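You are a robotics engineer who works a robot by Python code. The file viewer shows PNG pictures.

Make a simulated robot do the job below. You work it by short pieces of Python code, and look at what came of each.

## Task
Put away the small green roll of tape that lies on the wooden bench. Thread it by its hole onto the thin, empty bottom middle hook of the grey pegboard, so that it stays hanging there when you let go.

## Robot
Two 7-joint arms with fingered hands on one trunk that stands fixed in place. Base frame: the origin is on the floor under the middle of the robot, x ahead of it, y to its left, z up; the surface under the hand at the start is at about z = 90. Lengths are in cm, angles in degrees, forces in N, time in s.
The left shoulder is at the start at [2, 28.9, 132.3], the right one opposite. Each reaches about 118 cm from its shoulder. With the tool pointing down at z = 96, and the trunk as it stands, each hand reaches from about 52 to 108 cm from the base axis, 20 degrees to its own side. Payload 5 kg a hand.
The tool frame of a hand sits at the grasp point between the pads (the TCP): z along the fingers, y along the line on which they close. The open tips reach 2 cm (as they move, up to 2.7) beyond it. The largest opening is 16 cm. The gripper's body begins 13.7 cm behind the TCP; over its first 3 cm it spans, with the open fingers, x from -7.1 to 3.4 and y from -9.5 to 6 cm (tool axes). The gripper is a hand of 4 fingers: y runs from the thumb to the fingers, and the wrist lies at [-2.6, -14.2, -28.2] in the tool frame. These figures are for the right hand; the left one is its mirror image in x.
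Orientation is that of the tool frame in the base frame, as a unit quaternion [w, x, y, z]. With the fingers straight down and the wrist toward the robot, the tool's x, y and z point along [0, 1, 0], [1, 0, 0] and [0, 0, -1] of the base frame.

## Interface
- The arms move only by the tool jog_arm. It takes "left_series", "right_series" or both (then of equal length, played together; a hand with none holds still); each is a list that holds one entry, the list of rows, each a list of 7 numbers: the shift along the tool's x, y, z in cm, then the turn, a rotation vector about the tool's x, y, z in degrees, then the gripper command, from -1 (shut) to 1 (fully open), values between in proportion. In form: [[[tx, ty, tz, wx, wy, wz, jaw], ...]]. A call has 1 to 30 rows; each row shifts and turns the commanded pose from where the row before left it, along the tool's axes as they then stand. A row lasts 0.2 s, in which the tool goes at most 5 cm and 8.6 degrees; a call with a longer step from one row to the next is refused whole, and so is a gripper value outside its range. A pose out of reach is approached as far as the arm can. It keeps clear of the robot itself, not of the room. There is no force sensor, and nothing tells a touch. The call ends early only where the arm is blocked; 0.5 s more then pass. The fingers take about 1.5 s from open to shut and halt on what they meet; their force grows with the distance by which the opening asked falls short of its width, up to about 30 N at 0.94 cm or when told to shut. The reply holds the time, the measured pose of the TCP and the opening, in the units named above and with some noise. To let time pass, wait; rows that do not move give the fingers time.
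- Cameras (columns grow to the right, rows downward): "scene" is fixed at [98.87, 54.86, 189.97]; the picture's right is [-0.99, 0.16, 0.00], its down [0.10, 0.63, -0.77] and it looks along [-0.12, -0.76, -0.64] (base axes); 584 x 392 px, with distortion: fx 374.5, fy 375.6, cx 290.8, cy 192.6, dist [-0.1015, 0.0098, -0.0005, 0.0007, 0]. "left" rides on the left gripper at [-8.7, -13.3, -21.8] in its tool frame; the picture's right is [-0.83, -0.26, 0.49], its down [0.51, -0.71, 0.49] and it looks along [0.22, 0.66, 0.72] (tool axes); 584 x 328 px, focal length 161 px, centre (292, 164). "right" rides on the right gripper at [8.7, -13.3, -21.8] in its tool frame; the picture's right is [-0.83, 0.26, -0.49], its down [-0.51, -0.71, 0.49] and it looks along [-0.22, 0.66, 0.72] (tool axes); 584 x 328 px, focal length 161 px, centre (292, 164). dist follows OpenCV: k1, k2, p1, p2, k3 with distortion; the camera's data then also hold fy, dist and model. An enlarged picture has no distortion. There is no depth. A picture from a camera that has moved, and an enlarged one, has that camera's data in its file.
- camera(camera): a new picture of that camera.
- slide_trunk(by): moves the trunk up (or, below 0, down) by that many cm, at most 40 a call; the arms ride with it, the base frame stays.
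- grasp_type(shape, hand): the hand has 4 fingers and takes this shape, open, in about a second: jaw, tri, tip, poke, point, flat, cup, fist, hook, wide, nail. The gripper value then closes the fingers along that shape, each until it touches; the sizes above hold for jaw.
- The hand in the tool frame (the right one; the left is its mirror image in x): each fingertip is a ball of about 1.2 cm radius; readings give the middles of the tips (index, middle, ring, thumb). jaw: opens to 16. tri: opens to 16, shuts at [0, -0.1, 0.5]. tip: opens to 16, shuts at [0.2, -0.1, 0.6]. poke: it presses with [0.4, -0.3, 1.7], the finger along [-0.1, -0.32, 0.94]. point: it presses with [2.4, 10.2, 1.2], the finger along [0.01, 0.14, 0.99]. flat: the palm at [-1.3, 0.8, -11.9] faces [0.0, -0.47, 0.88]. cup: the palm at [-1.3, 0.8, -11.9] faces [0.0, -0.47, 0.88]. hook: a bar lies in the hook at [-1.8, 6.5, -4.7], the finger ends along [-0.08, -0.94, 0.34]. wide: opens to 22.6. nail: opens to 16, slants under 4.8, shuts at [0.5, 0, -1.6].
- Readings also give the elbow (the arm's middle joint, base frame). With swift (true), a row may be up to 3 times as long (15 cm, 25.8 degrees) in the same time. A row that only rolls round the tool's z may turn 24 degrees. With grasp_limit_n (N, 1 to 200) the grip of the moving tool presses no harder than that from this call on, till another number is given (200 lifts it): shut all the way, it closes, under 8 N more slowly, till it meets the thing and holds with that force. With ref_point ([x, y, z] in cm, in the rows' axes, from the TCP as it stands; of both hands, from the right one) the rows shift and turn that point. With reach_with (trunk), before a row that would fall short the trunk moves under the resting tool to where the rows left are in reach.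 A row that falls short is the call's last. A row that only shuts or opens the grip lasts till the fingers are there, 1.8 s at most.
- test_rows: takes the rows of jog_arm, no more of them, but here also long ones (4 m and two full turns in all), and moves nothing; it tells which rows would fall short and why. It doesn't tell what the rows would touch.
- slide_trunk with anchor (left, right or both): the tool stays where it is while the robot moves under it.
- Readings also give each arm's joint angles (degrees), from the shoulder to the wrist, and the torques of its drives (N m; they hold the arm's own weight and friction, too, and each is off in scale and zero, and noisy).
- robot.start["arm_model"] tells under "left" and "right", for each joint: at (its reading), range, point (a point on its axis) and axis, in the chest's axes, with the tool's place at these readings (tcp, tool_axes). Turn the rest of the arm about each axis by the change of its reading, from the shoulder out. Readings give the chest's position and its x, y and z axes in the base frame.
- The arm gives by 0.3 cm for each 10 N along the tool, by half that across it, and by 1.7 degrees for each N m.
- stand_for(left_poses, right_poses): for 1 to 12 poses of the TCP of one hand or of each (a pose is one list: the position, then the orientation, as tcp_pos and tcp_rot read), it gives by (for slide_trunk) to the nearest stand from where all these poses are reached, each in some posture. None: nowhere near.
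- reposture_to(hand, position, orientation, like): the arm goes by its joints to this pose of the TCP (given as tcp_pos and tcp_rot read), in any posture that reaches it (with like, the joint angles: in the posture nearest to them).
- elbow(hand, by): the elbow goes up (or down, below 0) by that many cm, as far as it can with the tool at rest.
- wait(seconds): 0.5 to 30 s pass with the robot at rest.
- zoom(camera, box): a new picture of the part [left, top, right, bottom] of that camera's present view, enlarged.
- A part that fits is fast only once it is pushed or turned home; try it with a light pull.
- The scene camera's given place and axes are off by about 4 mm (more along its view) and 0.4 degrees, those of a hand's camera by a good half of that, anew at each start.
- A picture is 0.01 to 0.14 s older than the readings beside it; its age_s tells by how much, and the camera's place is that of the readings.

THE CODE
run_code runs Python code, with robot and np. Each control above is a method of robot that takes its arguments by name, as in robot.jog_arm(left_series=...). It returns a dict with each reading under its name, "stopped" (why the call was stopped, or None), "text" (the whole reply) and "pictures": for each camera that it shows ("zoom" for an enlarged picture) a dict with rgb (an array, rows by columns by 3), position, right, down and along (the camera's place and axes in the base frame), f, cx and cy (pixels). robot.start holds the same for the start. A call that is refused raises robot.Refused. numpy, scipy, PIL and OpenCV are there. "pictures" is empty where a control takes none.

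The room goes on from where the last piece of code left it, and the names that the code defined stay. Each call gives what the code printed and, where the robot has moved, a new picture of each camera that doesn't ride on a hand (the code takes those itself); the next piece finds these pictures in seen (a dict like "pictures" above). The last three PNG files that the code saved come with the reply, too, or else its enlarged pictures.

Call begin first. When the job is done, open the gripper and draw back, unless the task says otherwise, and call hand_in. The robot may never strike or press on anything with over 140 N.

Request:
begin()

```text
The code runs in /workdir/runs/start0.
clock: 0.0
left_tcp_pos: [78.77, 20.19, 155.45]
left_tcp_rot: [0.0, 0.707, 0.707, -0.001]
left_grip_width: 15.95
left_shape: jaw
left_fingertips: [[-1.13, 9.07, 0.5], [1.86, 9.2, 0.58], [4.89, 9.29, 0.04], [-0.03, -9.3, 0.33]]
left_joint angles: [155.0, -3.1, 3.3, 51.4, -1.6, -66.2, 4.9]
left_joint torques: [44.29, 2.88, -2.41, -19.3, -0.22, 2.78, 0.62]
left_elbow: [24.22, 26.26, 171.26]
right_tcp_pos: [77.04, -31.39, 157.41]
right_tcp_rot: [-0.001, 0.707, 0.707, -0.001]
right_grip_width: 15.95
right_shape: jaw
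right_fingertips: [[1.07, 9.07, 0.47], [-1.93, 9.19, 0.64], [-4.82, 9.24, 0.06], [0.02, -9.32, 0.28]]
right_joint angles: [157.2, 4.0, 0.2, 51.9, -2.3, -68.0, -2.5]
right_joint torques: [47.06, -4.22, 0.95, -21.58, 0.3, 3.95, 0.24]
right_elbow: [22.53, -31.88, 171.89]
trunk travel left (down, up): [-32.5, 36.5]
chest position: [0.97, -0.08, 132.3]
chest axes: [[1.0, -0.0002, -0.0078], [0.0002, 1.0, 0.0007], [0.0078, -0.0007, 1.0]]
at 0 s; pictures: scene
```

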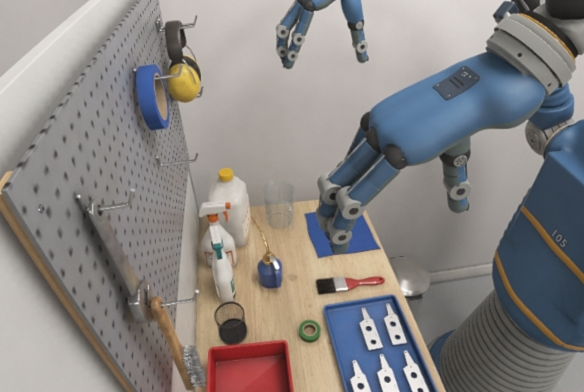

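```python
import numpy as np, cv2
from PIL import Image
print(robot.start.keys())
print(robot.start['arm_model'])
def save(p,name,scale=1):
    im=Image.fromarray(p['rgb'])
    if scale!=1: im=im.resize((int(im.width*scale),int(im.height*scale)),Image.LANCZOS)
    im.save(name)
P={}
for c in ['scene','left','right']:
    r=robot.camera(camera=c)
    p=r['pictures'][c]; P[c]=p
    print(c,{k:v for k,v in p.items() if k!='rgb'})
    save(p,c+'.png',2)
```

```text
dict_keys(['stopped', 'text', 'clock', 'left_tcp_pos', 'left_tcp_rot', 'left_grip_width', 'left_shape', 'left_fingertips', 'left_joint angles', 'left_joint torques', 'left_elbow', 'right_tcp_pos', 'right_tcp_rot', 'right_grip_width', 'right_shape', 'right_fingertips', 'right_joint angles', 'right_joint torques', 'right_elbow', 'trunk travel left (down, up)', 'chest position', 'chest axes', 'pictures', 'arm_model'])
{'left': {'at': [154.97, -3.06, 3.25, 51.38, -1.6, -66.2, 4.85], 'range': [[-66.0, 170.0], [-23.0, 147.0], [-147.0, 147.0], [2.0, 144.0], [-164.0, 164.0], [-115.0, 115.0], [-172.0, 172.0]], 'point': [[0.97, 20.91, 0.09], [0.97, 28.99, 0.08], [6.54, 28.28, 12.27], [22.69, 26.43, 39.25], [34.63, 25.39, 45.78], [61.79, 23.21, 52.52], [65.17, 23.21, 48.18]], 'axis': [[0.0, -1.0, 0.0007], [-0.9094, 0.0003, 0.416], [-0.4154, 0.0528, -0.9081], [0.0738, 0.997, 0.0243], [-0.9676, 0.0775, -0.2402], [-0.0671, -0.9964, -0.0513], [-0.6131, 0.0006, 0.79]], 'slides': [False, False, False, False, False, False, False], 'tcp': [76.43, 20.55, 24.53], 'tool_axes': [[0.0003, 1.0, -0.0006], [0.9999, -0.0003, 0.0142], [0.0142, -0.0006, -0.9999]]}, 'right': {'at': [157.24, 4.03, 0.17, 51.87, -2.31, -67.96, -2.53], 'range': [[-66.0, 170.0], [-23.0, 147.0], [-147.0, 147.0], [2.0, 144.0], [-164.0, 164.0], [-115.0, 115.0], [-172.0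, 172.0]], 'point': [[0.97, -20.74, 0.12], [0.97, -28.82, 0.12], [6.05, -29.75, 12.5], [21.11, -31.92, 40.08], [32.86, -32.66, 46.99], [59.86, -33.81, 54.6], [63.23, -33.81, 50.26]], 'axis': [[0.0, -1.0, 0.0007], [0.9251, -0.0003, -0.3796], [0.3787, -0.0696, 0.9229], [0.0239, 0.9976, 0.0654], [0.9616, -0.0409, 0.2713], [-0.0349, -0.999, -0.0266], [0.6131, -0.0004, -0.79]], 'slides': [False, False, False, False, False, False, False], 'tcp': [74.5, -31.18, 26.61], 'tool_axes': [[0.0, 1.0, -0.0005], [0.9999, 0.0, 0.0142], [0.0142, -0.0005, -0.9999]]}}
scene {'position': array([ 98.87,  54.86, 189.97]), 'right': array([-0.9872,  0.1593,  0.    ]), 'down': array([ 0.1024,  0.6346, -0.7661]), 'along': array([-0.122 , -0.7563, -0.6428]), 'f': 374.5, 'cx': 290.8, 'cy': 192.6, 'fy': 375.6, 'dist': array([-0.1015,  0.0098, -0.0005,  0.0007,  0.    ]), 'model': 'radial', 'age_s': 0.067}
left {'position': array([ 65.55,  11.67, 177.47]), 'right': array([-0.2603, -0.8337, -0.487 ]), 'down': array([-0.7102,  0.507 , -0.4883]), 'along': array([ 0.6541,  0.2188, -0.7241]), 'f': 160.6, 'cx': 292.0, 'cy': 164.0, 'age_s': 0.07}
right {'position': array([ 63.68, -22.75, 179.37]), 'right': array([ 0.2585, -0.8353,  0.4852]), 'down': array([-0.7087, -0.5053, -0.4923]), 'along': array([ 0.6565, -0.2167, -0.7225]), 'f': 160.6, 'cx': 292.0, 'cy': 164.0, 'age_s': 0.087}
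at 0 s; pictures: scene.png, left.png, right.png
```

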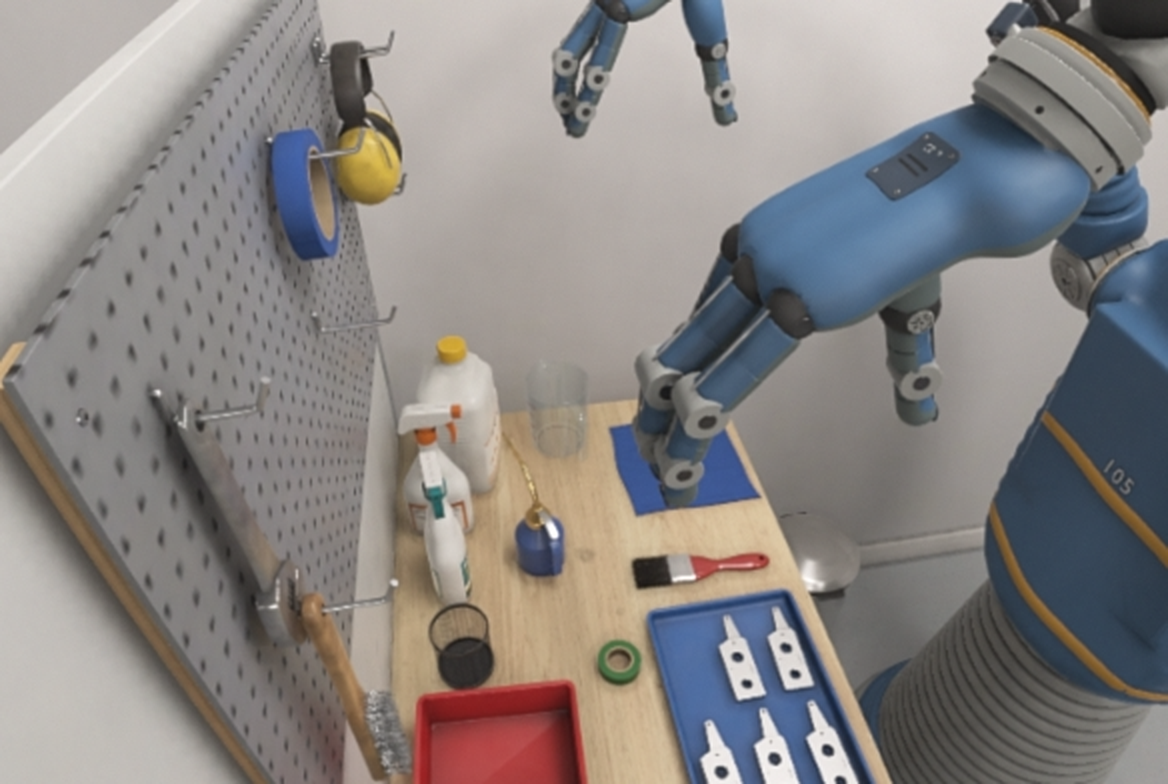

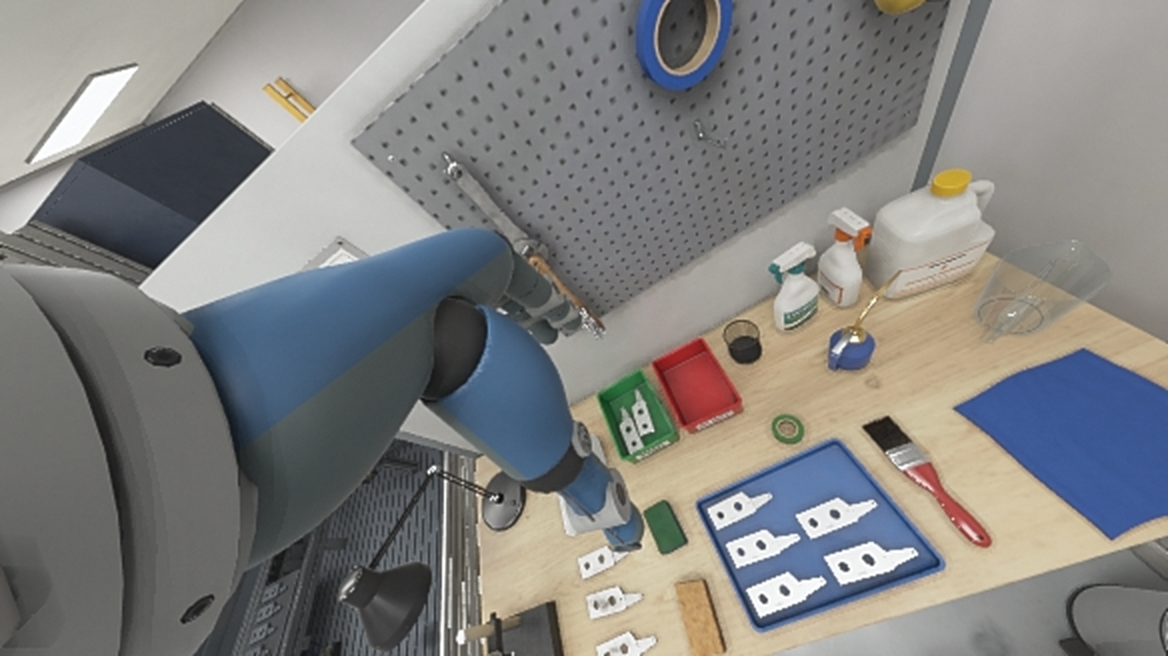

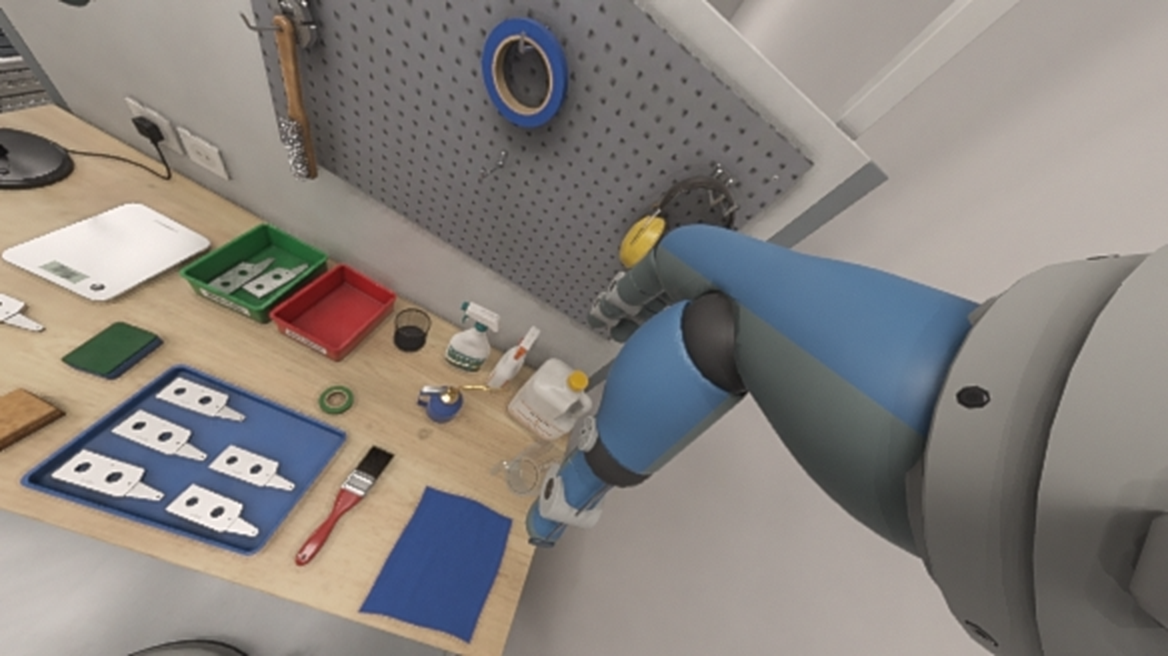

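```python
from scipy.spatial.transform import Rotation as Rot
def ray(p,u,v):
    fy=p.get('fy',p['f'])
    if p.get('dist') is not None and np.any(p['dist']):
        K=np.array([[p['f'],0,p['cx']],[0,fy,p['cy']],[0,0,1]])
        x,y=cv2.undistortPoints(np.array([[[u,v]]],float),K,np.array(p['dist'],float))[0,0]
    else:
        x,y=(u-p['cx'])/p['f'],(v-p['cy'])/fy
    d=x*np.array(p['right'])+y*np.array(p['down'])+np.array(p['along'])
    return np.array(p['position'],float),d/np.linalg.norm(d)
def proj(p,X):
    d=np.array(X,float)-p['position']
    x,y,z=d@p['right'],d@p['down'],d@p['along']
    x/=z;y/=z
    if p.get('dist') is not None:
        k1,k2,p1,p2,k3=p['dist']; r2=x*x+y*y; s=1+k1*r2+k2*r2**2+k3*r2**3
        x,y=x*s+2*p1*x*y+p2*(r2+2*x*x),y*s+p1*(r2+2*y*y)+2*p2*x*y
    return np.array([p['cx']+p['f']*x,p['cy']+p.get('fy',p['f'])*y])
def tri(rays):
    A=np.zeros((3,3));b=np.zeros(3)
    for o,d in rays:
        M=np.eye(3)-np.outer(d,d);A+=M;b+=M@o
    X=np.linalg.solve(A,b)
    return X,[round(float(np.linalg.norm(np.cross(X-o,d))),2) for o,d in rays]
def onz(p,u,v,z):
    o,d=ray(p,u,v);return o+d*(z-o[2])/d[2]
def zoom(c,u,v,h,name=None):
    r=robot.zoom(camera=c,box=[int(u-h),int(v-h),int(u+h),int(v+h)])
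    p=r['pictures']['zoom']
    if name: save(p,name)
    return p
Z={}
for c,(u,v) in {'scene':(310,331),'left':(394,214),'right':(168,200)}.items():
    Z[c]=zoom(c,u,v,30,'z_'+c+'.png')
    print(Z[c]['rgb'].shape,{k:v for k,v in Z[c].items() if k!='rgb'})
print(tri([ray(P['scene'],310,331),ray(P['left'],394,214),ray(P['right'],168,200)]))
```

```text
(391, 584, 3) {'position': array([ 98.87,  54.86, 189.97]), 'right': array([-0.9872,  0.1593,  0.    ]), 'down': array([ 0.1024,  0.6346, -0.7661]), 'along': array([-0.122 , -0.7563, -0.6428]), 'f': 2334.2, 'cx': 169.6, 'cy': -679.9, 'age_s': 0.067}
(328, 584, 3) {'position': array([ 65.55,  11.67, 177.47]), 'right': array([-0.2603, -0.8337, -0.487 ]), 'down': array([-0.7102,  0.507 , -0.4883]), 'along': array([ 0.6541,  0.2188, -0.7241]), 'f': 877.8, 'cx': -265.6, 'cy': -109.3, 'age_s': 0.07}
(328, 584, 3) {'position': array([ 63.68, -22.75, 179.37]), 'right': array([ 0.2585, -0.8353,  0.4852]), 'down': array([-0.7087, -0.5053, -0.4923]), 'along': array([ 0.6565, -0.2167, -0.7225]), 'f': 877.8, 'cx': 969.9, 'cy': -32.8, 'age_s': 0.087}
(array([84.98214987,  0.46841785, 91.326666  ]), [0.47, 0.1, 0.5])
at 0 s; pictures: z_scene.png, z_left.png, z_right.png
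```

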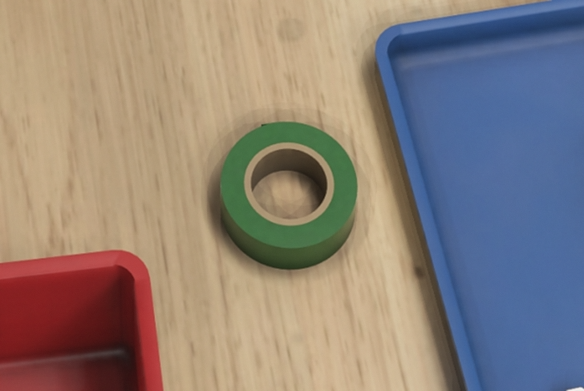

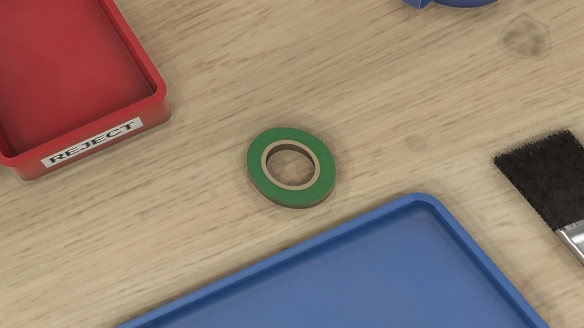

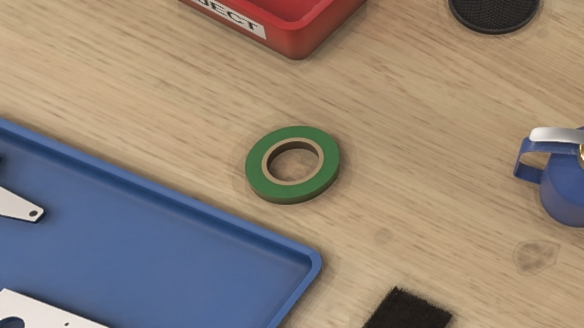

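```python
X,e=tri([ray(Z['scene'],289,184),ray(Z['left'],290.5,165),ray(Z['right'],293,161)]);print(X,e)
for z in [X[2],92]:
    a=onz(Z['scene'],220,186,z);b=onz(Z['scene'],357.5,185,z);print('outer',np.linalg.norm(a-b),(a+b)/2)
    a=onz(Z['scene'],251,184,z);b=onz(Z['scene'],327,184,z);print('inner',np.linalg.norm(a-b))
    print(onz(Z['scene'],289,247,z), onz(Z['scene'],290,269,z-1.9))
H={}
for c,(u,v) in {'scene':(177,160),'left':(355,67),'right':(247,82)}.items():
    H[c]=zoom(c,u,v,28,'h_'+c+'.png')
```

```text
[84.9916917   0.48745081 91.90405767] [0.37, 0.31, 0.6]
outer 6.234710481185357 [84.64597866  0.59207936 91.90405767]
inner 3.446762969182521
[85.21811714  3.4818375  91.90405767] [85.11571969  3.51643909 90.00405767]
outer 6.228610782988605 [84.65989466  0.64517211 92.        ]
inner 3.443390845660307
[85.23147339  3.53210307 92.        ] [85.12892036  3.56571608 90.1       ]
at 0 s; pictures: h_scene.png, h_left.png, h_right.png
```

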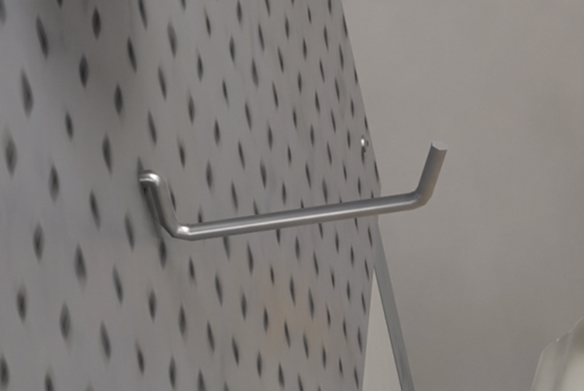

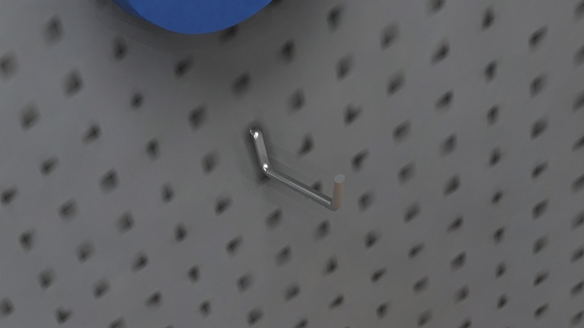

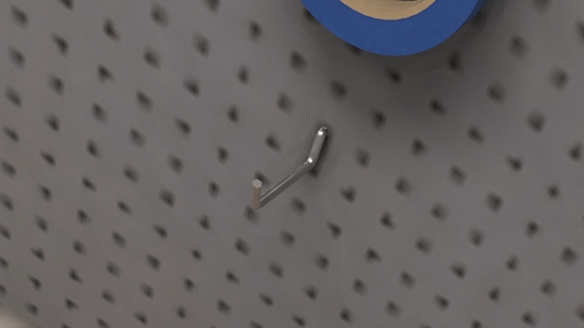

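```python
pts={'tip':[(439,146),(340,179),(257,184)],'bend':[(421,200),(335,206),(257,204)],'root':[(184,233),(267,170),(311,163)],'top':[(150,179),(256,133),(323,131)]}
HK={}
for k,v in pts.items():
    rs=[ray(H[c],*uv) for c,uv in zip(['scene','left','right'],v)]
    HK[k],e=tri(rs);print(k,HK[k].round(2),e, 'LR',tri(rs[1:])[0].round(2), 'SL',tri(rs[:2])[0].round(2),'SR',tri([rs[0],rs[2]])[0].round(2))
def t3(s,l,r):
    rs=[ray(P[c],uv[0]/2,uv[1]/2) for c,uv in zip(['scene','left','right'],[s,l,r]) if uv is not None]
    X,e=tri(rs);return X.round(1),e
print('blue tape bottom',t3((320,257),(680,90),(530,127)))
print('spray teal',t3((433,470),(795,255),(480,312)))
print('spray orange',t3((430,415),(850,222),(528,338)))
print('canister cap',t3((452,345),(951,178),(578,380)))
print('oil can',t3((540,545),(852,350),(443,404)))
print('cup',t3((459,625),(741,333),(412,322)))
print('tray corner',t3((650,612),(836,440),(346,434)))
print('red corner',t3((574,684),(742,405),(338,352)))
print('brush bottom',t3((390,770),(598,332),(303,175)))
```

```text
tip [107.48  -8.36 148.93] [0.23, 0.35, 0.33] LR [108.34  -8.39 148.41] SL [107.17  -7.91 149.17] SR [107.39  -8.61 149.  ]
bend [108.32  -8.32 147.24] [0.28, 0.37, 0.41] LR [109.32  -8.37 146.64] SL [107.95  -7.81 147.5 ] SR [108.23  -8.58 147.31]
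root [115.06  -8.35 146.84] [0.29, 0.43, 0.46] LR [116.34  -8.39 146.15] SL [114.6   -7.77 147.11] SR [114.97  -8.64 146.9 ]
top [115.51  -8.35 148.74] [0.23, 0.36, 0.38] LR [116.57  -8.38 148.2 ] SL [115.14  -7.88 148.94] SR [115.44  -8.6  148.8 ]
blue tape bottom (array([114.8,  -9. , 154.7]), [1.37, 2.36, 2.13])
spray teal (array([107.6, -17. , 116.9]), [0.19, 0.27, 0.36])
spray orange (array([108.3, -29.1, 116.2]), [0.42, 0.21, 0.58])
canister cap (array([104.5, -44. , 117.4]), [0.38, 0.4, 0.35])
oil can (array([ 93.7, -20.2,  94. ]), [0.19, 0.27, 0.46])
cup (array([106.6,  -3. , 100.5]), [0.18, 0.34, 0.31])
tray corner (array([79.2, -5.9, 92.7]), [0.45, 0.45, 0.75])
red corner (array([92.5,  5.9, 96.8]), [0.47, 0.66, 0.96])
brush bottom (array([111.8,  25.1, 122.2]), [0.34, 0.51, 0.47])
at 0 s; pictures: none, as the robot has not moved
```

```python
def st(r,h):
    print(h,'pos',r[h+'_tcp_pos'],'rot',r[h+'_tcp_rot'],'w',r[h+'_grip_width'],'stopped',r['stopped'],'t',r['clock'])
    print('   tips',r[h+'_fingertips'])
r=robot.grasp_type(shape='tri',hand='left');st(r,'left')
r=robot.grasp_type(shape='tip',hand='right');st(r,'right')
for g in [0.4,0.1,-0.22]:
    r=robot.jog_arm(left_series=[[[0,0,0,0,0,0,g]]],right_series=[[[0,0,0,0,0,0,g]]])
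    st(r,'left');st(r,'right')
print(r['text'])
for c in ['left','right']:
    save(robot.camera(camera=c)['pictures'][c],c+'.png',2)
```

```text
left pos [78.83, 20.34, 155.41] rot [-0.001, 0.707, 0.707, -0.001] w 15.78 stopped None t 0.9
   tips [[-1.43, 9.13, 0.47], [1.52, 9.19, 0.6], [4.52, -1.09, -8.37], [-0.03, -9.3, 0.33]]
right pos [76.91, -31.43, 157.51] rot [-0.001, 0.707, 0.707, -0.001] w 15.99 stopped None t 1.8
   tips [[0.11, 9.14, 0.44], [-1.56, -0.47, -6.69], [-4.43, -1.12, -8.47], [0.02, -9.32, 0.28]]
left pos [78.61, 20.43, 155.57] rot [-0.001, 0.707, 0.707, 0.0] w 11.01 stopped None t 4.3
   tips [[-1.48, 6.77, 0.72], [1.57, 6.79, 0.62], [4.49, -1.09, -8.7], [0.03, -6.85, 0.43]]
right pos [76.76, -31.26, 157.62] rot [-0.002, 0.707, 0.707, -0.001] w 11.16 stopped None t 4.3
   tips [[0.03, 6.95, 0.73], [-1.64, -0.58, -7.35], [-4.41, -1.11, -8.71], [0.02, -7.03, 0.39]]
left pos [78.65, 20.42, 155.54] rot [-0.001, 0.707, 0.707, -0.001] w 8.76 stopped None t 5.7
   tips [[-1.51, 5.56, 0.53], [1.6, 5.59, 0.61], [4.49, -1.09, -8.7], [0.06, -5.78, 0.53]]
right pos [76.8, -31.28, 157.6] rot [-0.002, 0.707, 0.707, -0.001] w 8.67 stopped None t 5.7
   tips [[-0.03, 5.65, 0.72], [-1.64, -0.58, -7.35], [-4.41, -1.11, -8.71], [-0.05, -5.73, 0.44]]
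left pos [78.65, 20.42, 155.54] rot [-0.001, 0.707, 0.707, -0.001] w 6.17 stopped None t 7.1
   tips [[-1.5, 4.27, 0.62], [1.58, 4.29, 0.59], [4.49, -1.09, -8.7], [0.0, -4.48, 0.5]]
right pos [76.81, -31.28, 157.6] rot [-0.002, 0.707, 0.707, -0.001] w 6.01 stopped None t 7.1
   tips [[0.02, 4.26, 0.75], [-1.64, -0.58, -7.35], [-4.41, -1.11, -8.71], [0.06, -4.41, 0.42]]
clock: 7.1
left_tcp_pos: [78.65, 20.42, 155.54]
left_tcp_rot: [-0.001, 0.707, 0.707, -0.001]
left_grip_width: 6.17
left_shape: tri
left_fingertips: [[-1.5, 4.27, 0.62], [1.58, 4.29, 0.59], [4.49, -1.09, -8.7], [0.0, -4.48, 0.5]]
left_joint angles: [155.2, -3.0, 3.2, 51.7, -1.6, -66.2, 4.8]
left_joint torques: [42.55, 2.03, -2.5, -21.15, -0.11, 2.42, 0.71]
left_elbow: [23.77, 26.28, 171.21]
right_tcp_pos: [76.81, -31.28, 157.6]
right_tcp_rot: [-0.002, 0.707, 0.707, -0.001]
right_grip_width: 6.01
right_shape: tip
right_fingertips: [[0.02, 4.26, 0.75], [-1.64, -0.58, -7.35], [-4.41, -1.11, -8.71], [0.06, -4.41, 0.42]]
right_joint angles: [157.4, 4.0, 0.2, 51.9, -2.3, -68.1, -2.4]
right_joint torques: [46.0, -3.72, 0.53, -21.37, 0.17, 3.72, 0.17]
right_elbow: [22.49, -31.98, 172.21]
left joints allow a turn about the tool's z of: [40.0, -50.0]
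right joints allow a turn about the tool's z of: [60.0, -40.0]
trunk travel left (down, up): [-32.5, 36.5]
chest position: [0.95, -0.08, 132.3]
chest axes: [[1.0, 0.0, -0.0077], [0.0, 1.0, 0.0007], [0.0077, -0.0007, 1.0]]
at 7 s; pictures: scene, left.png, right.png
```

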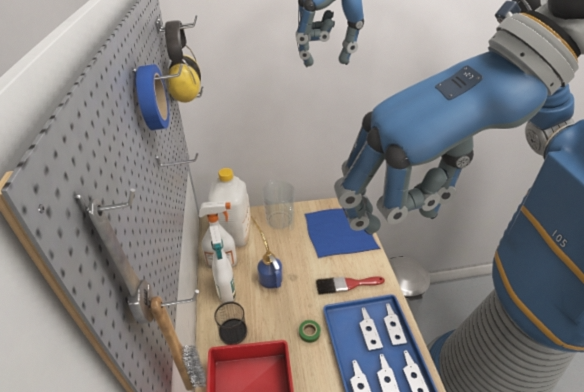

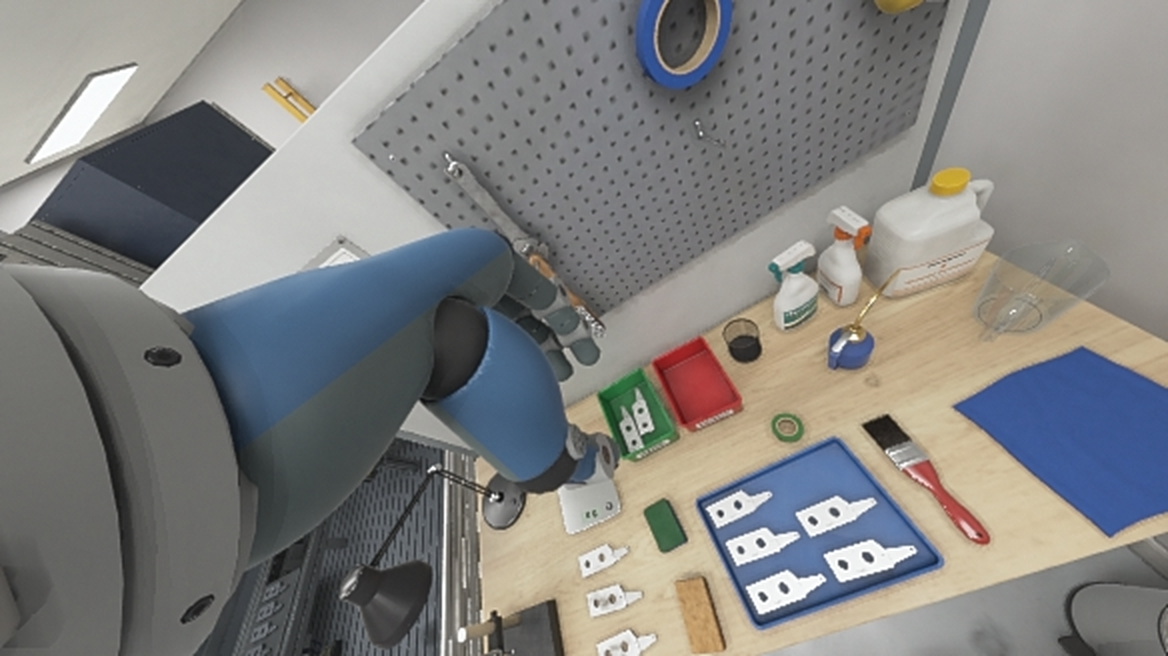

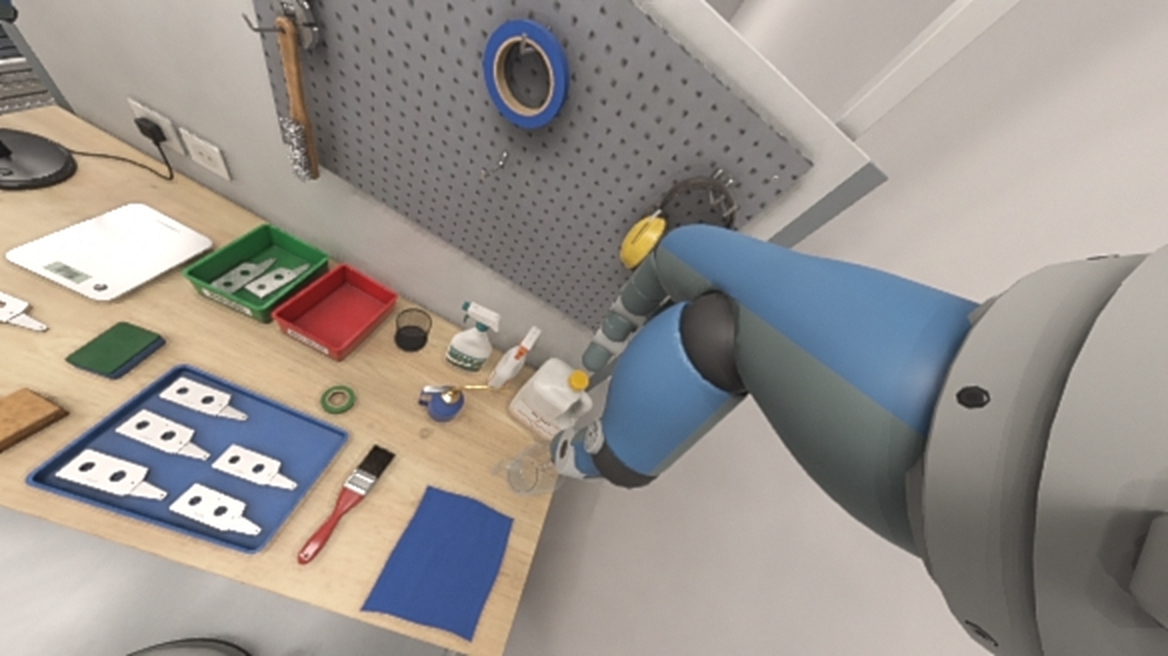

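```python
def ortho(p,org,ex,ey,w,h,s=20):
    # image columns along ex, rows along ey
    U,V=np.meshgrid(np.arange(int(w*s))/s-w/2,np.arange(int(h*s))/s-h/2)
    X=np.array(org)+U[...,None]*np.array(ex)+V[...,None]*np.array(ey)
    d=X-p['position']
    x,y,z=d@p['right'],d@p['down'],d@p['along']
    x=x/z;y=y/z
    if p.get('dist') is not None:
        k1,k2,p1,p2,k3=p['dist']; r2=x*x+y*y; q=1+k1*r2+k2*r2**2+k3*r2**3
        x,y=x*q+2*p1*x*y+p2*(r2+2*x*x),y*q+p1*(r2+2*y*y)+2*p2*x*y
    return cv2.remap(p['rgb'],(p['cx']+p['f']*x).astype('f'),(p['cy']+p.get('fy',p['f'])*y).astype('f'),cv2.INTER_CUBIC)
def zat(c,X,h,name=None):
    p=robot.camera(camera=c)['pictures'][c]
    u,v=proj(p,X); 
    W,Hh=p['rgb'].shape[1],p['rgb'].shape[0]
    return (lambda q:(save(q,name) if name else None,q)[1])(robot.zoom(camera=c,box=[int(max(0,u-h)),int(max(0,v-h)),int(min(W,u+h)),int(min(Hh,v+h))])['pictures']['zoom'])
ims=[]
for c in ['left','right']:
    p=zat(c,[85,0,92],45)
    im=ortho(p,[85,0,92],[0,-1,0],[-1,0,0],30,30).copy()
    for k in range(0,600,100):
        cv2.line(im,(k,0),(k,600),(255,255,255),1);cv2.line(im,(0,k),(600,k),(255,255,255),1)
    ims.append(im)
Image.fromarray(np.hstack(ims)).save('o.png')
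B={}
B['scene']=zat('scene',[113,-8,158],65,'b_s.png')
B['right']=zat('right',[113,-8,158],45,'b_r.png')
def quat(x=None,y=None,z=None):
    y=np.array(y,float);z=np.array(z,float);z/=np.linalg.norm(z);y=y-z*(y@z);y/=np.linalg.norm(y);x=np.cross(y,z)
    q=Rot.from_matrix(np.array([x,y,z]).T).as_quat();return [q[3],q[0],q[1],q[2]]
c,s=np.cos,np.sin;rad=np.radians
for a in [30,45,60,90]:
    print(a,robot.stand_for(right_poses=[[85,0.5,92]+quat(y=[c(rad(a)),s(rad(a)),0],z=[0,0,-1])])['text'],
     robot.stand_for(left_poses=[[85,0.5,92]+quat(y=[c(rad(a)),-s(rad(a)),0],z=[0,0,-1])])['text'])
for a in [0,45,60,90]:
    print(a,robot.stand_for(right_poses=[[112,-8.3,147]+quat(y=[0,s(rad(a)),c(rad(a))],z=[1,0,0])])['text'],
     robot.stand_for(left_poses=[[112,-8.3,147]+quat(y=[0,-s(rad(a)),c(rad(a))],z=[1,0,0])])['text'])
```

```text
30 by: -10.0 by: -10.0
45 by: -10.0 by: -10.0
60 by: -10.0 by: -10.0
90 by: None by: None
0 by: None by: None
45 by: None by: None
60 by: 10.0 by: None
90 by: 20.0 by: None
at 7 s; pictures: scene, o.png, b_s.png, b_r.png
```

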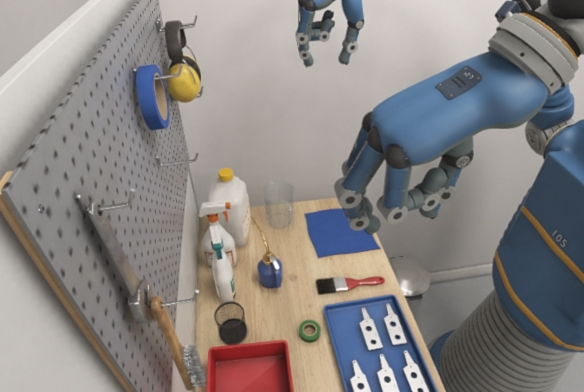

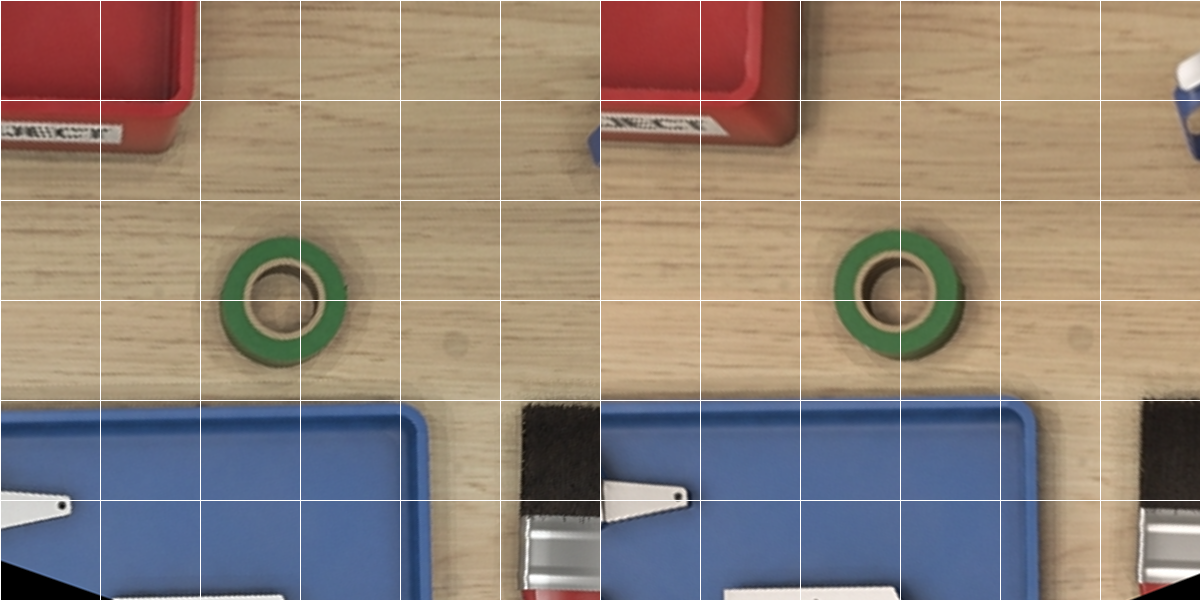

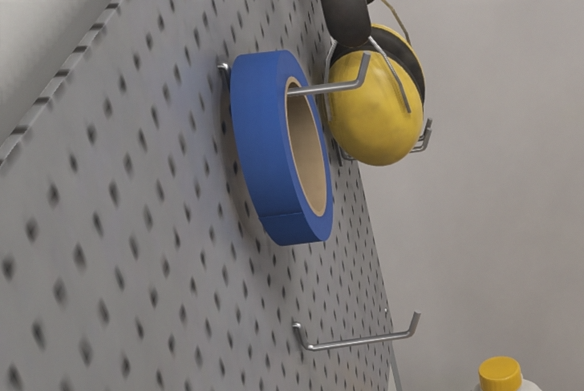

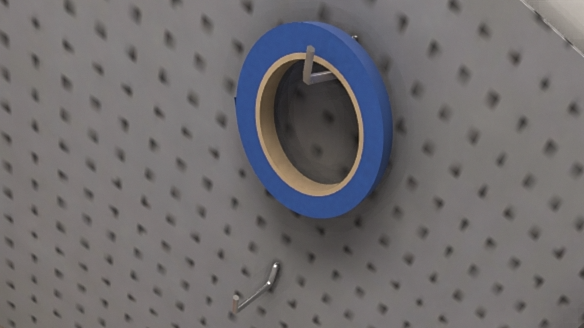

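```python
def Rq(q): return Rot.from_quat([q[1],q[2],q[3],q[0]])
def state(): return robot.wait(seconds=0.5)
def pose(r,h): return np.array(r[h+'_tcp_pos']),Rq(r[h+'_tcp_rot'])
def rows_to(p0,R0,p1,R1,g,ds=3.0,da=6.0):
    p1=np.array(p1,float)
    w=(R0.inv()*R1).as_rotvec(degrees=True)
    n=max(1,int(np.ceil(max(np.linalg.norm(p1-p0)/ds,np.linalg.norm(w)/da))))
    rows=[];R=R0
    for i in range(n):
        t=R.inv().apply((p1-p0)/n)
        rows.append([*map(float,t),*map(float,w/n),float(g)])
        R=R*Rot.from_rotvec(w/n,degrees=True)
    return rows
G={'left':-0.22,'right':1.0}
def move(h,p1,R1=None,g=None,ds=3.0,da=6.0,test=False,**kw):
    global last
    if g is not None and not test: G[h]=g
    p0,R0=pose(last,h)
    if R1 is None: R1=R0
    rows=rows_to(p0,R0,p1,R1,G[h],ds,da)
    if test:
        print(robot.test_rows(**{h+'_series':[rows[:30]]})['text']);return
    for i in range(0,len(rows),30):
        last=robot.jog_arm(**{h+'_series':[rows[i:i+30]]},**kw)
        if last['stopped']: print('STOPPED',last['stopped']);break
    p,R=pose(last,h)
    print(h,'at',p,'err',(p-np.array(p1)).round(2),'rot err',(R*R1.inv()).as_rotvec(degrees=True).round(1),'w',last[h+'_grip_width'],'joints',last[h+'_joint angles'])
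    return last
last=robot.grasp_type(shape='tri',hand='right')
last=robot.slide_trunk(by=-10);st(last,'right')
a=60
Rg=Rq(quat(y=[c(rad(a)),s(rad(a)),0],z=[0,0,-1]))
move('right',[85,0.5,104],Rg,test=True)
move('right',[85,0.5,91],Rg,test=True)
```

```text
right pos [76.68, -31.25, 147.77] rot [-0.002, 0.707, 0.707, -0.001] w 15.77 stopped None t 10.0
   tips [[1.46, 9.24, 0.56], [-1.35, 9.21, 0.66], [-4.41, -1.11, -8.71], [0.04, -9.34, 0.28]]
every row is in reach
right fingertips at the last pose, as now bent (base frame): [[88.5, 9.2, 103.5], [91.1, 7.7, 103.4], [88.6, -2.8, 112.7], [80.6, -7.6, 103.7]]
every row is in reach
right fingertips at the last pose, as now bent (base frame): [[88.6, 9.1, 90.4], [91.2, 7.6, 90.3], [88.6, -2.8, 99.6], [80.7, -7.7, 90.6]]
at 10 s; pictures: scene
```

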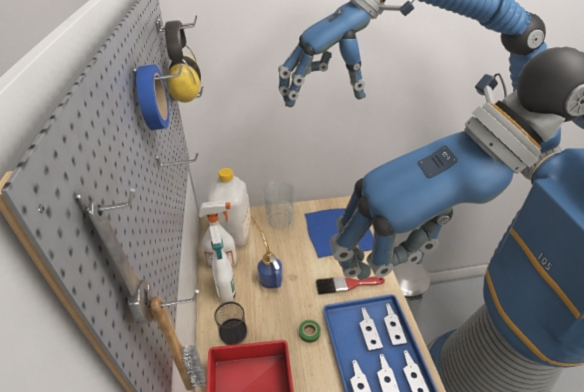

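```python
move('right',[85,0.5,104],Rg,g=0.08)
st(last,'right')
A1={}
A1['right']=zat('right',[85,0.5,92],40,'a_r.png')
A1['left']=zat('left',[85,0.5,95],40,'a_l.png')
save(robot.camera(camera='right')['pictures']['right'],'right.png',2)
```

```text
right at [ 85.21   0.58 103.73] err [ 0.21  0.08 -0.27] rot err [-0.3 -0.3  0.1] w 8.66 joints [120.3, 2.8, 33.2, 55.7, -2.9, -43.5, -49.7]
right pos [85.21, 0.58, 103.73] rot [0.003, 0.258, 0.966, -0.002] w 8.66 stopped None t 14.9
   tips [[1.5, 5.46, 0.64], [-1.47, 5.43, 0.6], [-4.55, -1.12, -8.61], [-0.02, -5.75, 0.49]]
at 15 s; pictures: scene, a_r.png, a_l.png, right.png
```

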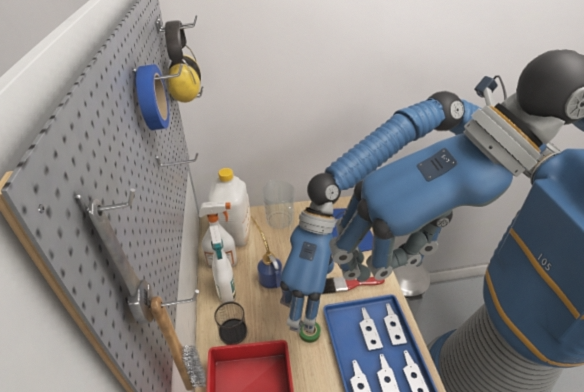

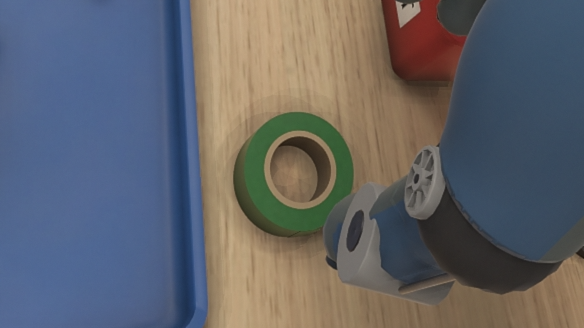

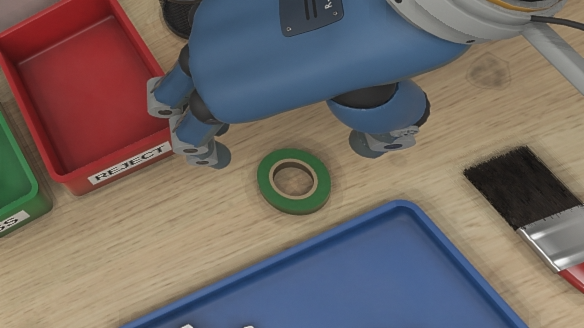

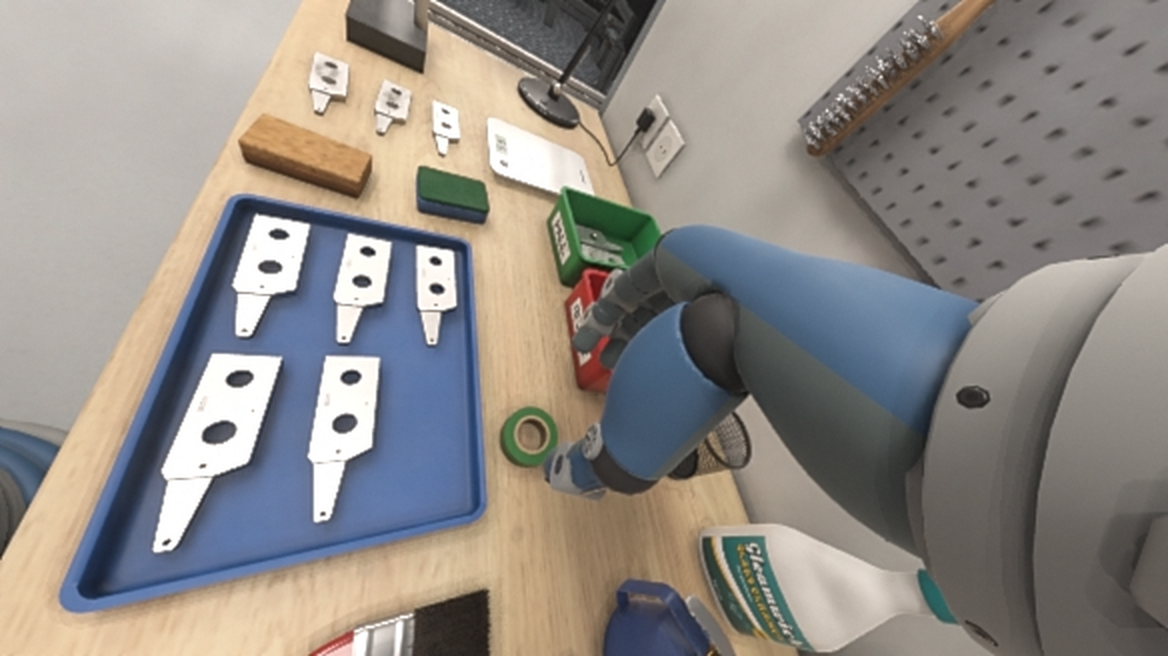

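```python
from scipy.optimize import least_squares
def green(p):
    im=cv2.GaussianBlur(p['rgb'].astype(float),(0,0),0.8)
    return (im[...,1]-im[...,0])/(im.sum(2)+1)
def core_pts(p,uv,th=0.03):
    m=(green(p)>th).astype(np.uint8)
    cs,hi=cv2.findContours(m,cv2.RETR_CCOMP,cv2.CHAIN_APPROX_NONE)
    best=None
    for cc,h in zip(cs,hi[0]):
        if h[3]>=0 and cv2.pointPolygonTest(cc,(float(uv[0]),float(uv[1])),False)>0:
            best=cc
    return best[:,0,:].astype(float)
views=[(Z['scene'],(289,184)),(Z['left'],(290,165)),(Z['right'],(293,161)),(A1['right'],(300,170)),(A1['left'],(293,180))]
rs=[]
for p,uv in views:
    q=core_pts(p,uv)+0.5
    X=np.array([onz(p,u,v,91.9) for u,v in q])
    f=least_squares(lambda a:np.hypot(X[:,0]-a[0],X[:,1]-a[1])-a[2],[85,0.5,2])
    print(f.x.round(2),np.std(f.fun).round(3))
    C=np.array([f.x[0],f.x[1],91.9]);d=C-p['position'];rs.append((p['position'],d/np.linalg.norm(d)))
print(tri(rs));print(tri([rs[2],rs[3]]),tri([rs[0],rs[3]]),tri([rs[3],rs[4]]))
```

```text
[84.61  0.5   2.06] 0.013
[84.88  0.78  2.08] 0.021
[85.5   0.16  2.1 ] 0.024
[85.36  0.46  2.07] 0.015
[84.98  0.74  2.08] 0.026
(array([85.04747378,  0.53434482, 91.99268627]), [0.42, 0.31, 0.58, 0.27, 0.24])
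(array([85.86799351,  0.62068698, 90.59556275]), [0.12, 0.12]) (array([84.90428929,  0.53495653, 92.35140849]), [0.3, 0.3]) (array([85.26132804,  0.60116529, 91.61636903]), [0.22, 0.22])
at 15 s; pictures: none, as the robot has not moved
```

```python
move('right',[85.15,0.55,94.8],Rg,ds=2)
A2={}
A2['right']=zat('right',[85,0.5,92],45,'a_r.png')
A2['left']=zat('left',[86,1.5,93],30,'a_l.png')
A2['scene']=zat('scene',[86,1.5,94],40,'a_s.png')
```

```text
right at [85.36  0.44 95.  ] err [ 0.21 -0.11  0.2 ] rot err [-0.  -0.1  0.1] w 8.66 joints [114.1, 3.5, 33.4, 57.1, -3.3, -37.3, -52.8]
at 17 s; pictures: scene, a_r.png, a_l.png, a_s.png
```

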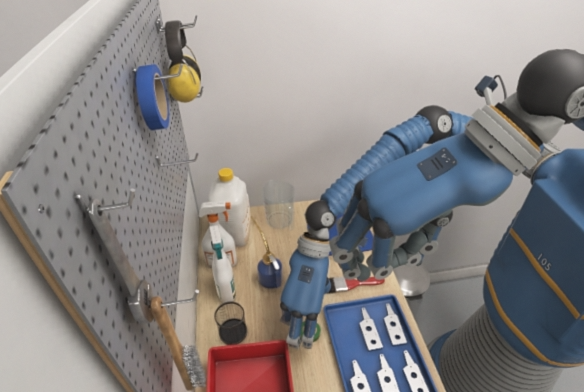

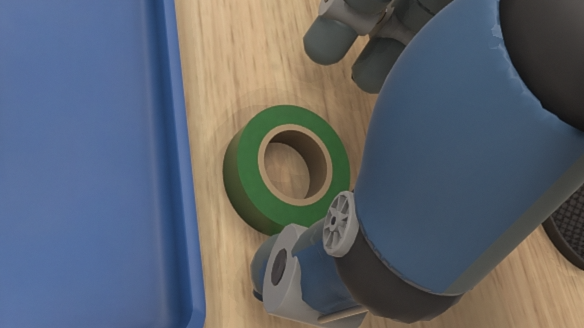

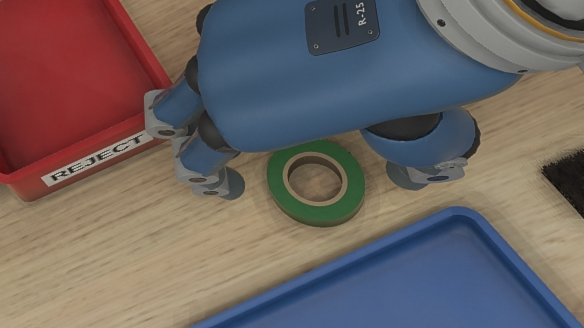

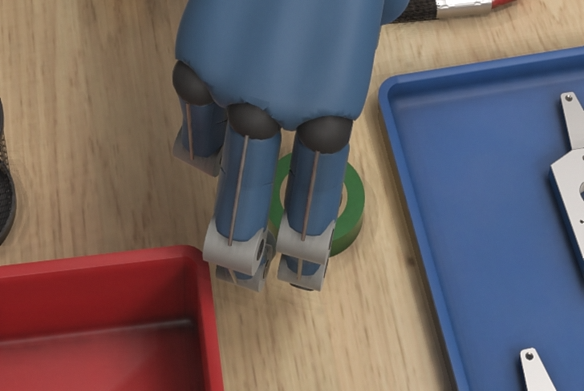

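```python
print('PIP mid', tri([ray(A2['scene'],234,252),ray(A2['left'],158,112)]))
print('PIP idx', tri([ray(A2['scene'],303,243),ray(A2['left'],190,165)]))
print('bin corner top',tri([ray(Z['scene'],135,257),ray(Z['left'],163,97),ray(Z['right'],299,27)]))
print('bin corner bottom',onz(Z['left'],167,122,90),onz(Z['right'],298,60,90))
for z in [96,98,100,102]: print(z,onz(A2['scene'],204,258,z),onz(A2['left'],146,95,z),onz(A2['left'],146,130,z))
p,R=pose(last,'right')
for t in last['right_fingertips']:
    X=p+R.apply(t);print(X.round(2),[proj(A2[k],X).round(0) for k in A2])
```

```text
PIP mid (array([ 90.83736193,   8.09621213, 101.1392458 ]), [0.07, 0.07])
PIP idx (array([ 86.8801267 ,   8.08386853, 100.57800301]), [0.17, 0.17])
bin corner top (array([92.77475019,  5.9064474 , 97.39963462]), [0.38, 0.74, 0.91])
bin corner bottom [92.65941713  6.98964291 90.        ] [93.60518606  6.047271   90.        ]
96 [92.04778745  5.53488095 96.        ] [94.52341508  7.78296122 96.        ] [92.02974196  9.24930603 96.        ]
98 [92.19298725  6.58468661 98.        ] [93.70574818  7.90151295 98.        ] [91.28184767  9.32682965 98.        ]
100 [ 92.33818705   7.63449228 100.        ] [ 92.88808128   8.02006468 100.        ] [ 90.53395338   9.40435326 100.        ]
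102 [ 92.48338685   8.68429794 102.        ] [ 92.07041438   8.13861641 102.        ] [ 89.78605909   9.48187688 102.        ]
[86.78  5.92 94.36] [array([326.,  48.]), array([229., 176.]), array([296., 265.])]
[89.34  4.41 94.41] [array([374.,  76.]), array([228., 138.]), array([248., 247.])]
[ 88.73  -2.8  103.62] [array([552., 152.]), array([322.,  50.]), array([238.,  45.])]
[82.51 -4.55 94.51] [array([287., 277.]), array([411., 162.]), array([332.,  93.])]
at 17 s; pictures: none, as the robot has not moved
```

```python
a=70
Rg=Rq(quat(y=[c(rad(a)),s(rad(a)),0],z=[0,0,-1]))
move('right',[85.2,0.55,91.8],Rg,test=True)
move('right',[85.2,0.55,94.6],Rg,ds=2,da=4,g=0.0)
A2={}
A2['right']=zat('right',[85,0.5,92],45,'a_r.png')
A2['left']=zat('left',[86,1.5,93],30,'a_l.png')
A2['scene']=zat('scene',[86,1.5,94],40,'a_s.png')
st(last,'right')
```

```text
every row is in reach
right fingertips at the last pose, as now bent (base frame): [[85.5, 6.3, 91.1], [88.3, 5.2, 91.2], [88.9, -2.1, 100.4], [83.0, -4.8, 91.3]]
right at [85.14  0.66 94.54] err [-0.06  0.11 -0.06] rot err [ 0.3  0.2 -0.1] w 7.98 joints [109.7, 3.6, 37.5, 49.3, -4.1, -46.7, -62.4]
right pos [85.14, 0.66, 94.54] rot [-0.002, 0.175, 0.985, 0.002] w 7.98 stopped None t 17.7
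   tips [[1.48, 5.12, 0.61], [-1.58, 5.2, 0.6], [-4.51, -1.11, -8.72], [0.02, -5.42, 0.48]]
at 18 s; pictures: scene, a_r.png, a_l.png, a_s.png
```

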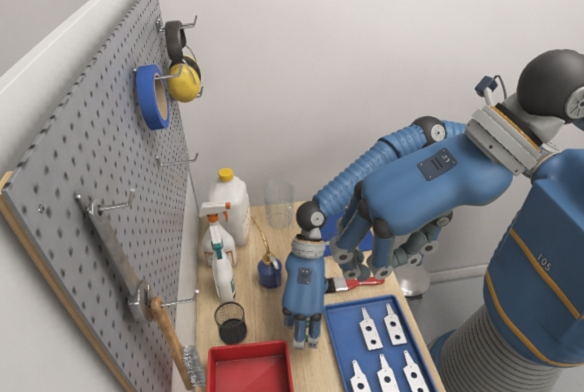

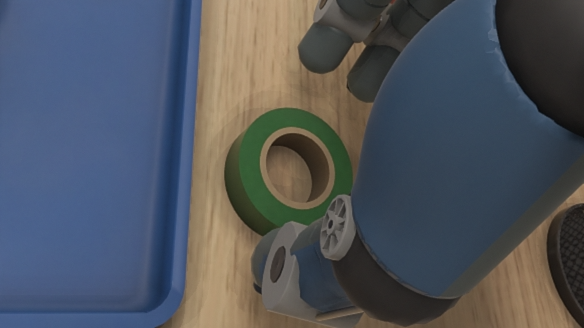

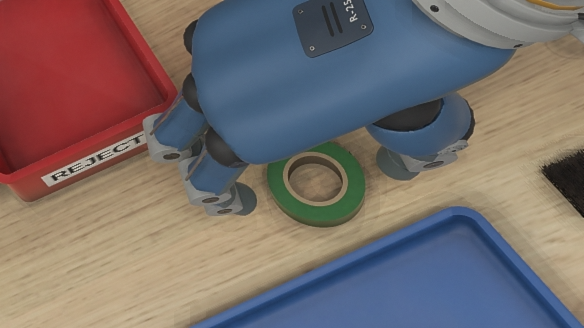

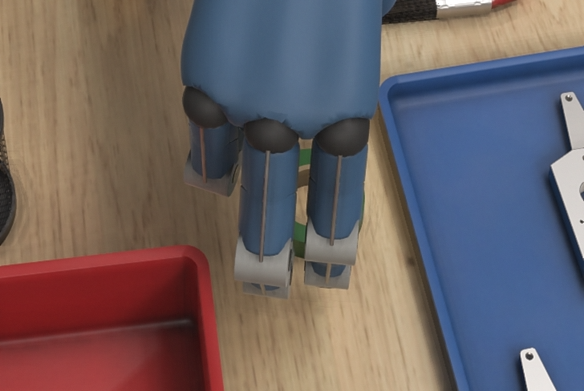

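```python
p,R=pose(last,'right')
def tool(X): return R.inv().apply(np.array(X)-p).round(2)
mcp=tri([ray(A2['scene'],270,135),ray(A2['left'],192,92)]);pip=tri([ray(A2['scene'],263,266),ray(A2['left'],160,135)])
print(mcp,pip,tool(mcp[0]),tool(pip[0]),np.linalg.norm(mcp[0]-pip[0]))
m2=tri([ray(A2['scene'],204,104),ray(A2['left'],190,37)]);print(m2,tool(m2[0]))
for z in [97,98,99,100,101]:
    X=onz(A2['scene'],211,178,z);print(X.round(2),tool(X),np.linalg.norm(X-m2[0]))
q=core_pts(A2['right'],(297,168))+0.5
X=np.array([onz(A2['right'],u,v,91.9) for u,v in q])
f=least_squares(lambda a:np.hypot(X[:,0]-a[0],X[:,1]-a[1])-a[2],[85,0.5,2]);print(f.x,tool([f.x[0],f.x[1],91.9]))
for t in last['right_fingertips']:
    X=p+R.apply(t);print(X.round(2),[proj(A2[k],X).round(0) for k in A2])
```

```text
(array([ 88.47484194,   5.93810899, 108.15112346]), [0.11, 0.11]) (array([ 89.42844195,   8.88051446, 100.74350039]), [0.1, 0.1]) [ -1.25   6.15 -13.6 ] [-1.17  9.21 -6.18] 8.02745180613166
(array([ 91.60549192,   4.04523859, 108.77474687]), [0.16, 0.16]) [ -4.84   5.45 -14.24]
[90.99  1.34 97.  ] [-5.25  2.66 -2.48] 12.098166775395006
[91.08  1.91 98.  ] [-5.13  3.23 -3.47] 10.996833240465671
[91.16  2.49 99.  ] [-5.    3.8  -4.47] 9.908194290498036
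[ 91.25   3.06 100.  ] [-4.88  4.38 -5.47] 8.836942778145236
[ 91.33   3.64 101.  ] [-4.76  4.95 -6.47] 7.79025493911956
[85.21532318  0.58208984  2.06403777] [-0.11 -0.06  2.64]
[85.51  5.98 93.95] [array([319.,  52.]), array([240., 194.]), array([318., 266.])]
[88.41  5.   93.95] [array([369.,  80.]), array([229., 154.]), array([265., 258.])]
[ 89.02  -1.98 103.24] [array([547., 149.]), array([308.,  55.]), array([236.,  62.])]
[83.25 -4.42 94.04] [array([283., 266.]), array([401., 156.]), array([320., 101.])]
at 18 s; pictures: none, as the robot has not moved
```

```python
move('right',[85.2,0.58,92.0],Rg,ds=0.8)
last=state();st(last,'right');print(last['right_joint torques'])
A3={}
A3['right']=zat('right',[85,0.5,92],45,'a_r.png')
A3['left']=zat('left',[86,1.5,93],26,'a_l.png')
A3['scene']=zat('scene',[86,1.5,94],33,'a_s.png')
```

```text
right at [85.17  0.23 92.16] err [-0.03 -0.35  0.16] rot err [ 0.2  0.1 -0.1] w 7.98 joints [107.8, 3.9, 37.5, 49.2, -4.2, -45.3, -63.5]
right pos [85.16, 0.24, 92.15] rot [-0.001, 0.175, 0.985, 0.002] w 7.98 stopped None t 19.6
   tips [[1.48, 5.12, 0.61], [-1.58, 5.2, 0.6], [-4.51, -1.11, -8.72], [0.02, -5.42, 0.48]]
[64.65, 1.67, 12.17, -14.99, 2.02, 1.46, 0.25]
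at 20 s; pictures: scene, a_r.png, a_l.png, a_s.png
```

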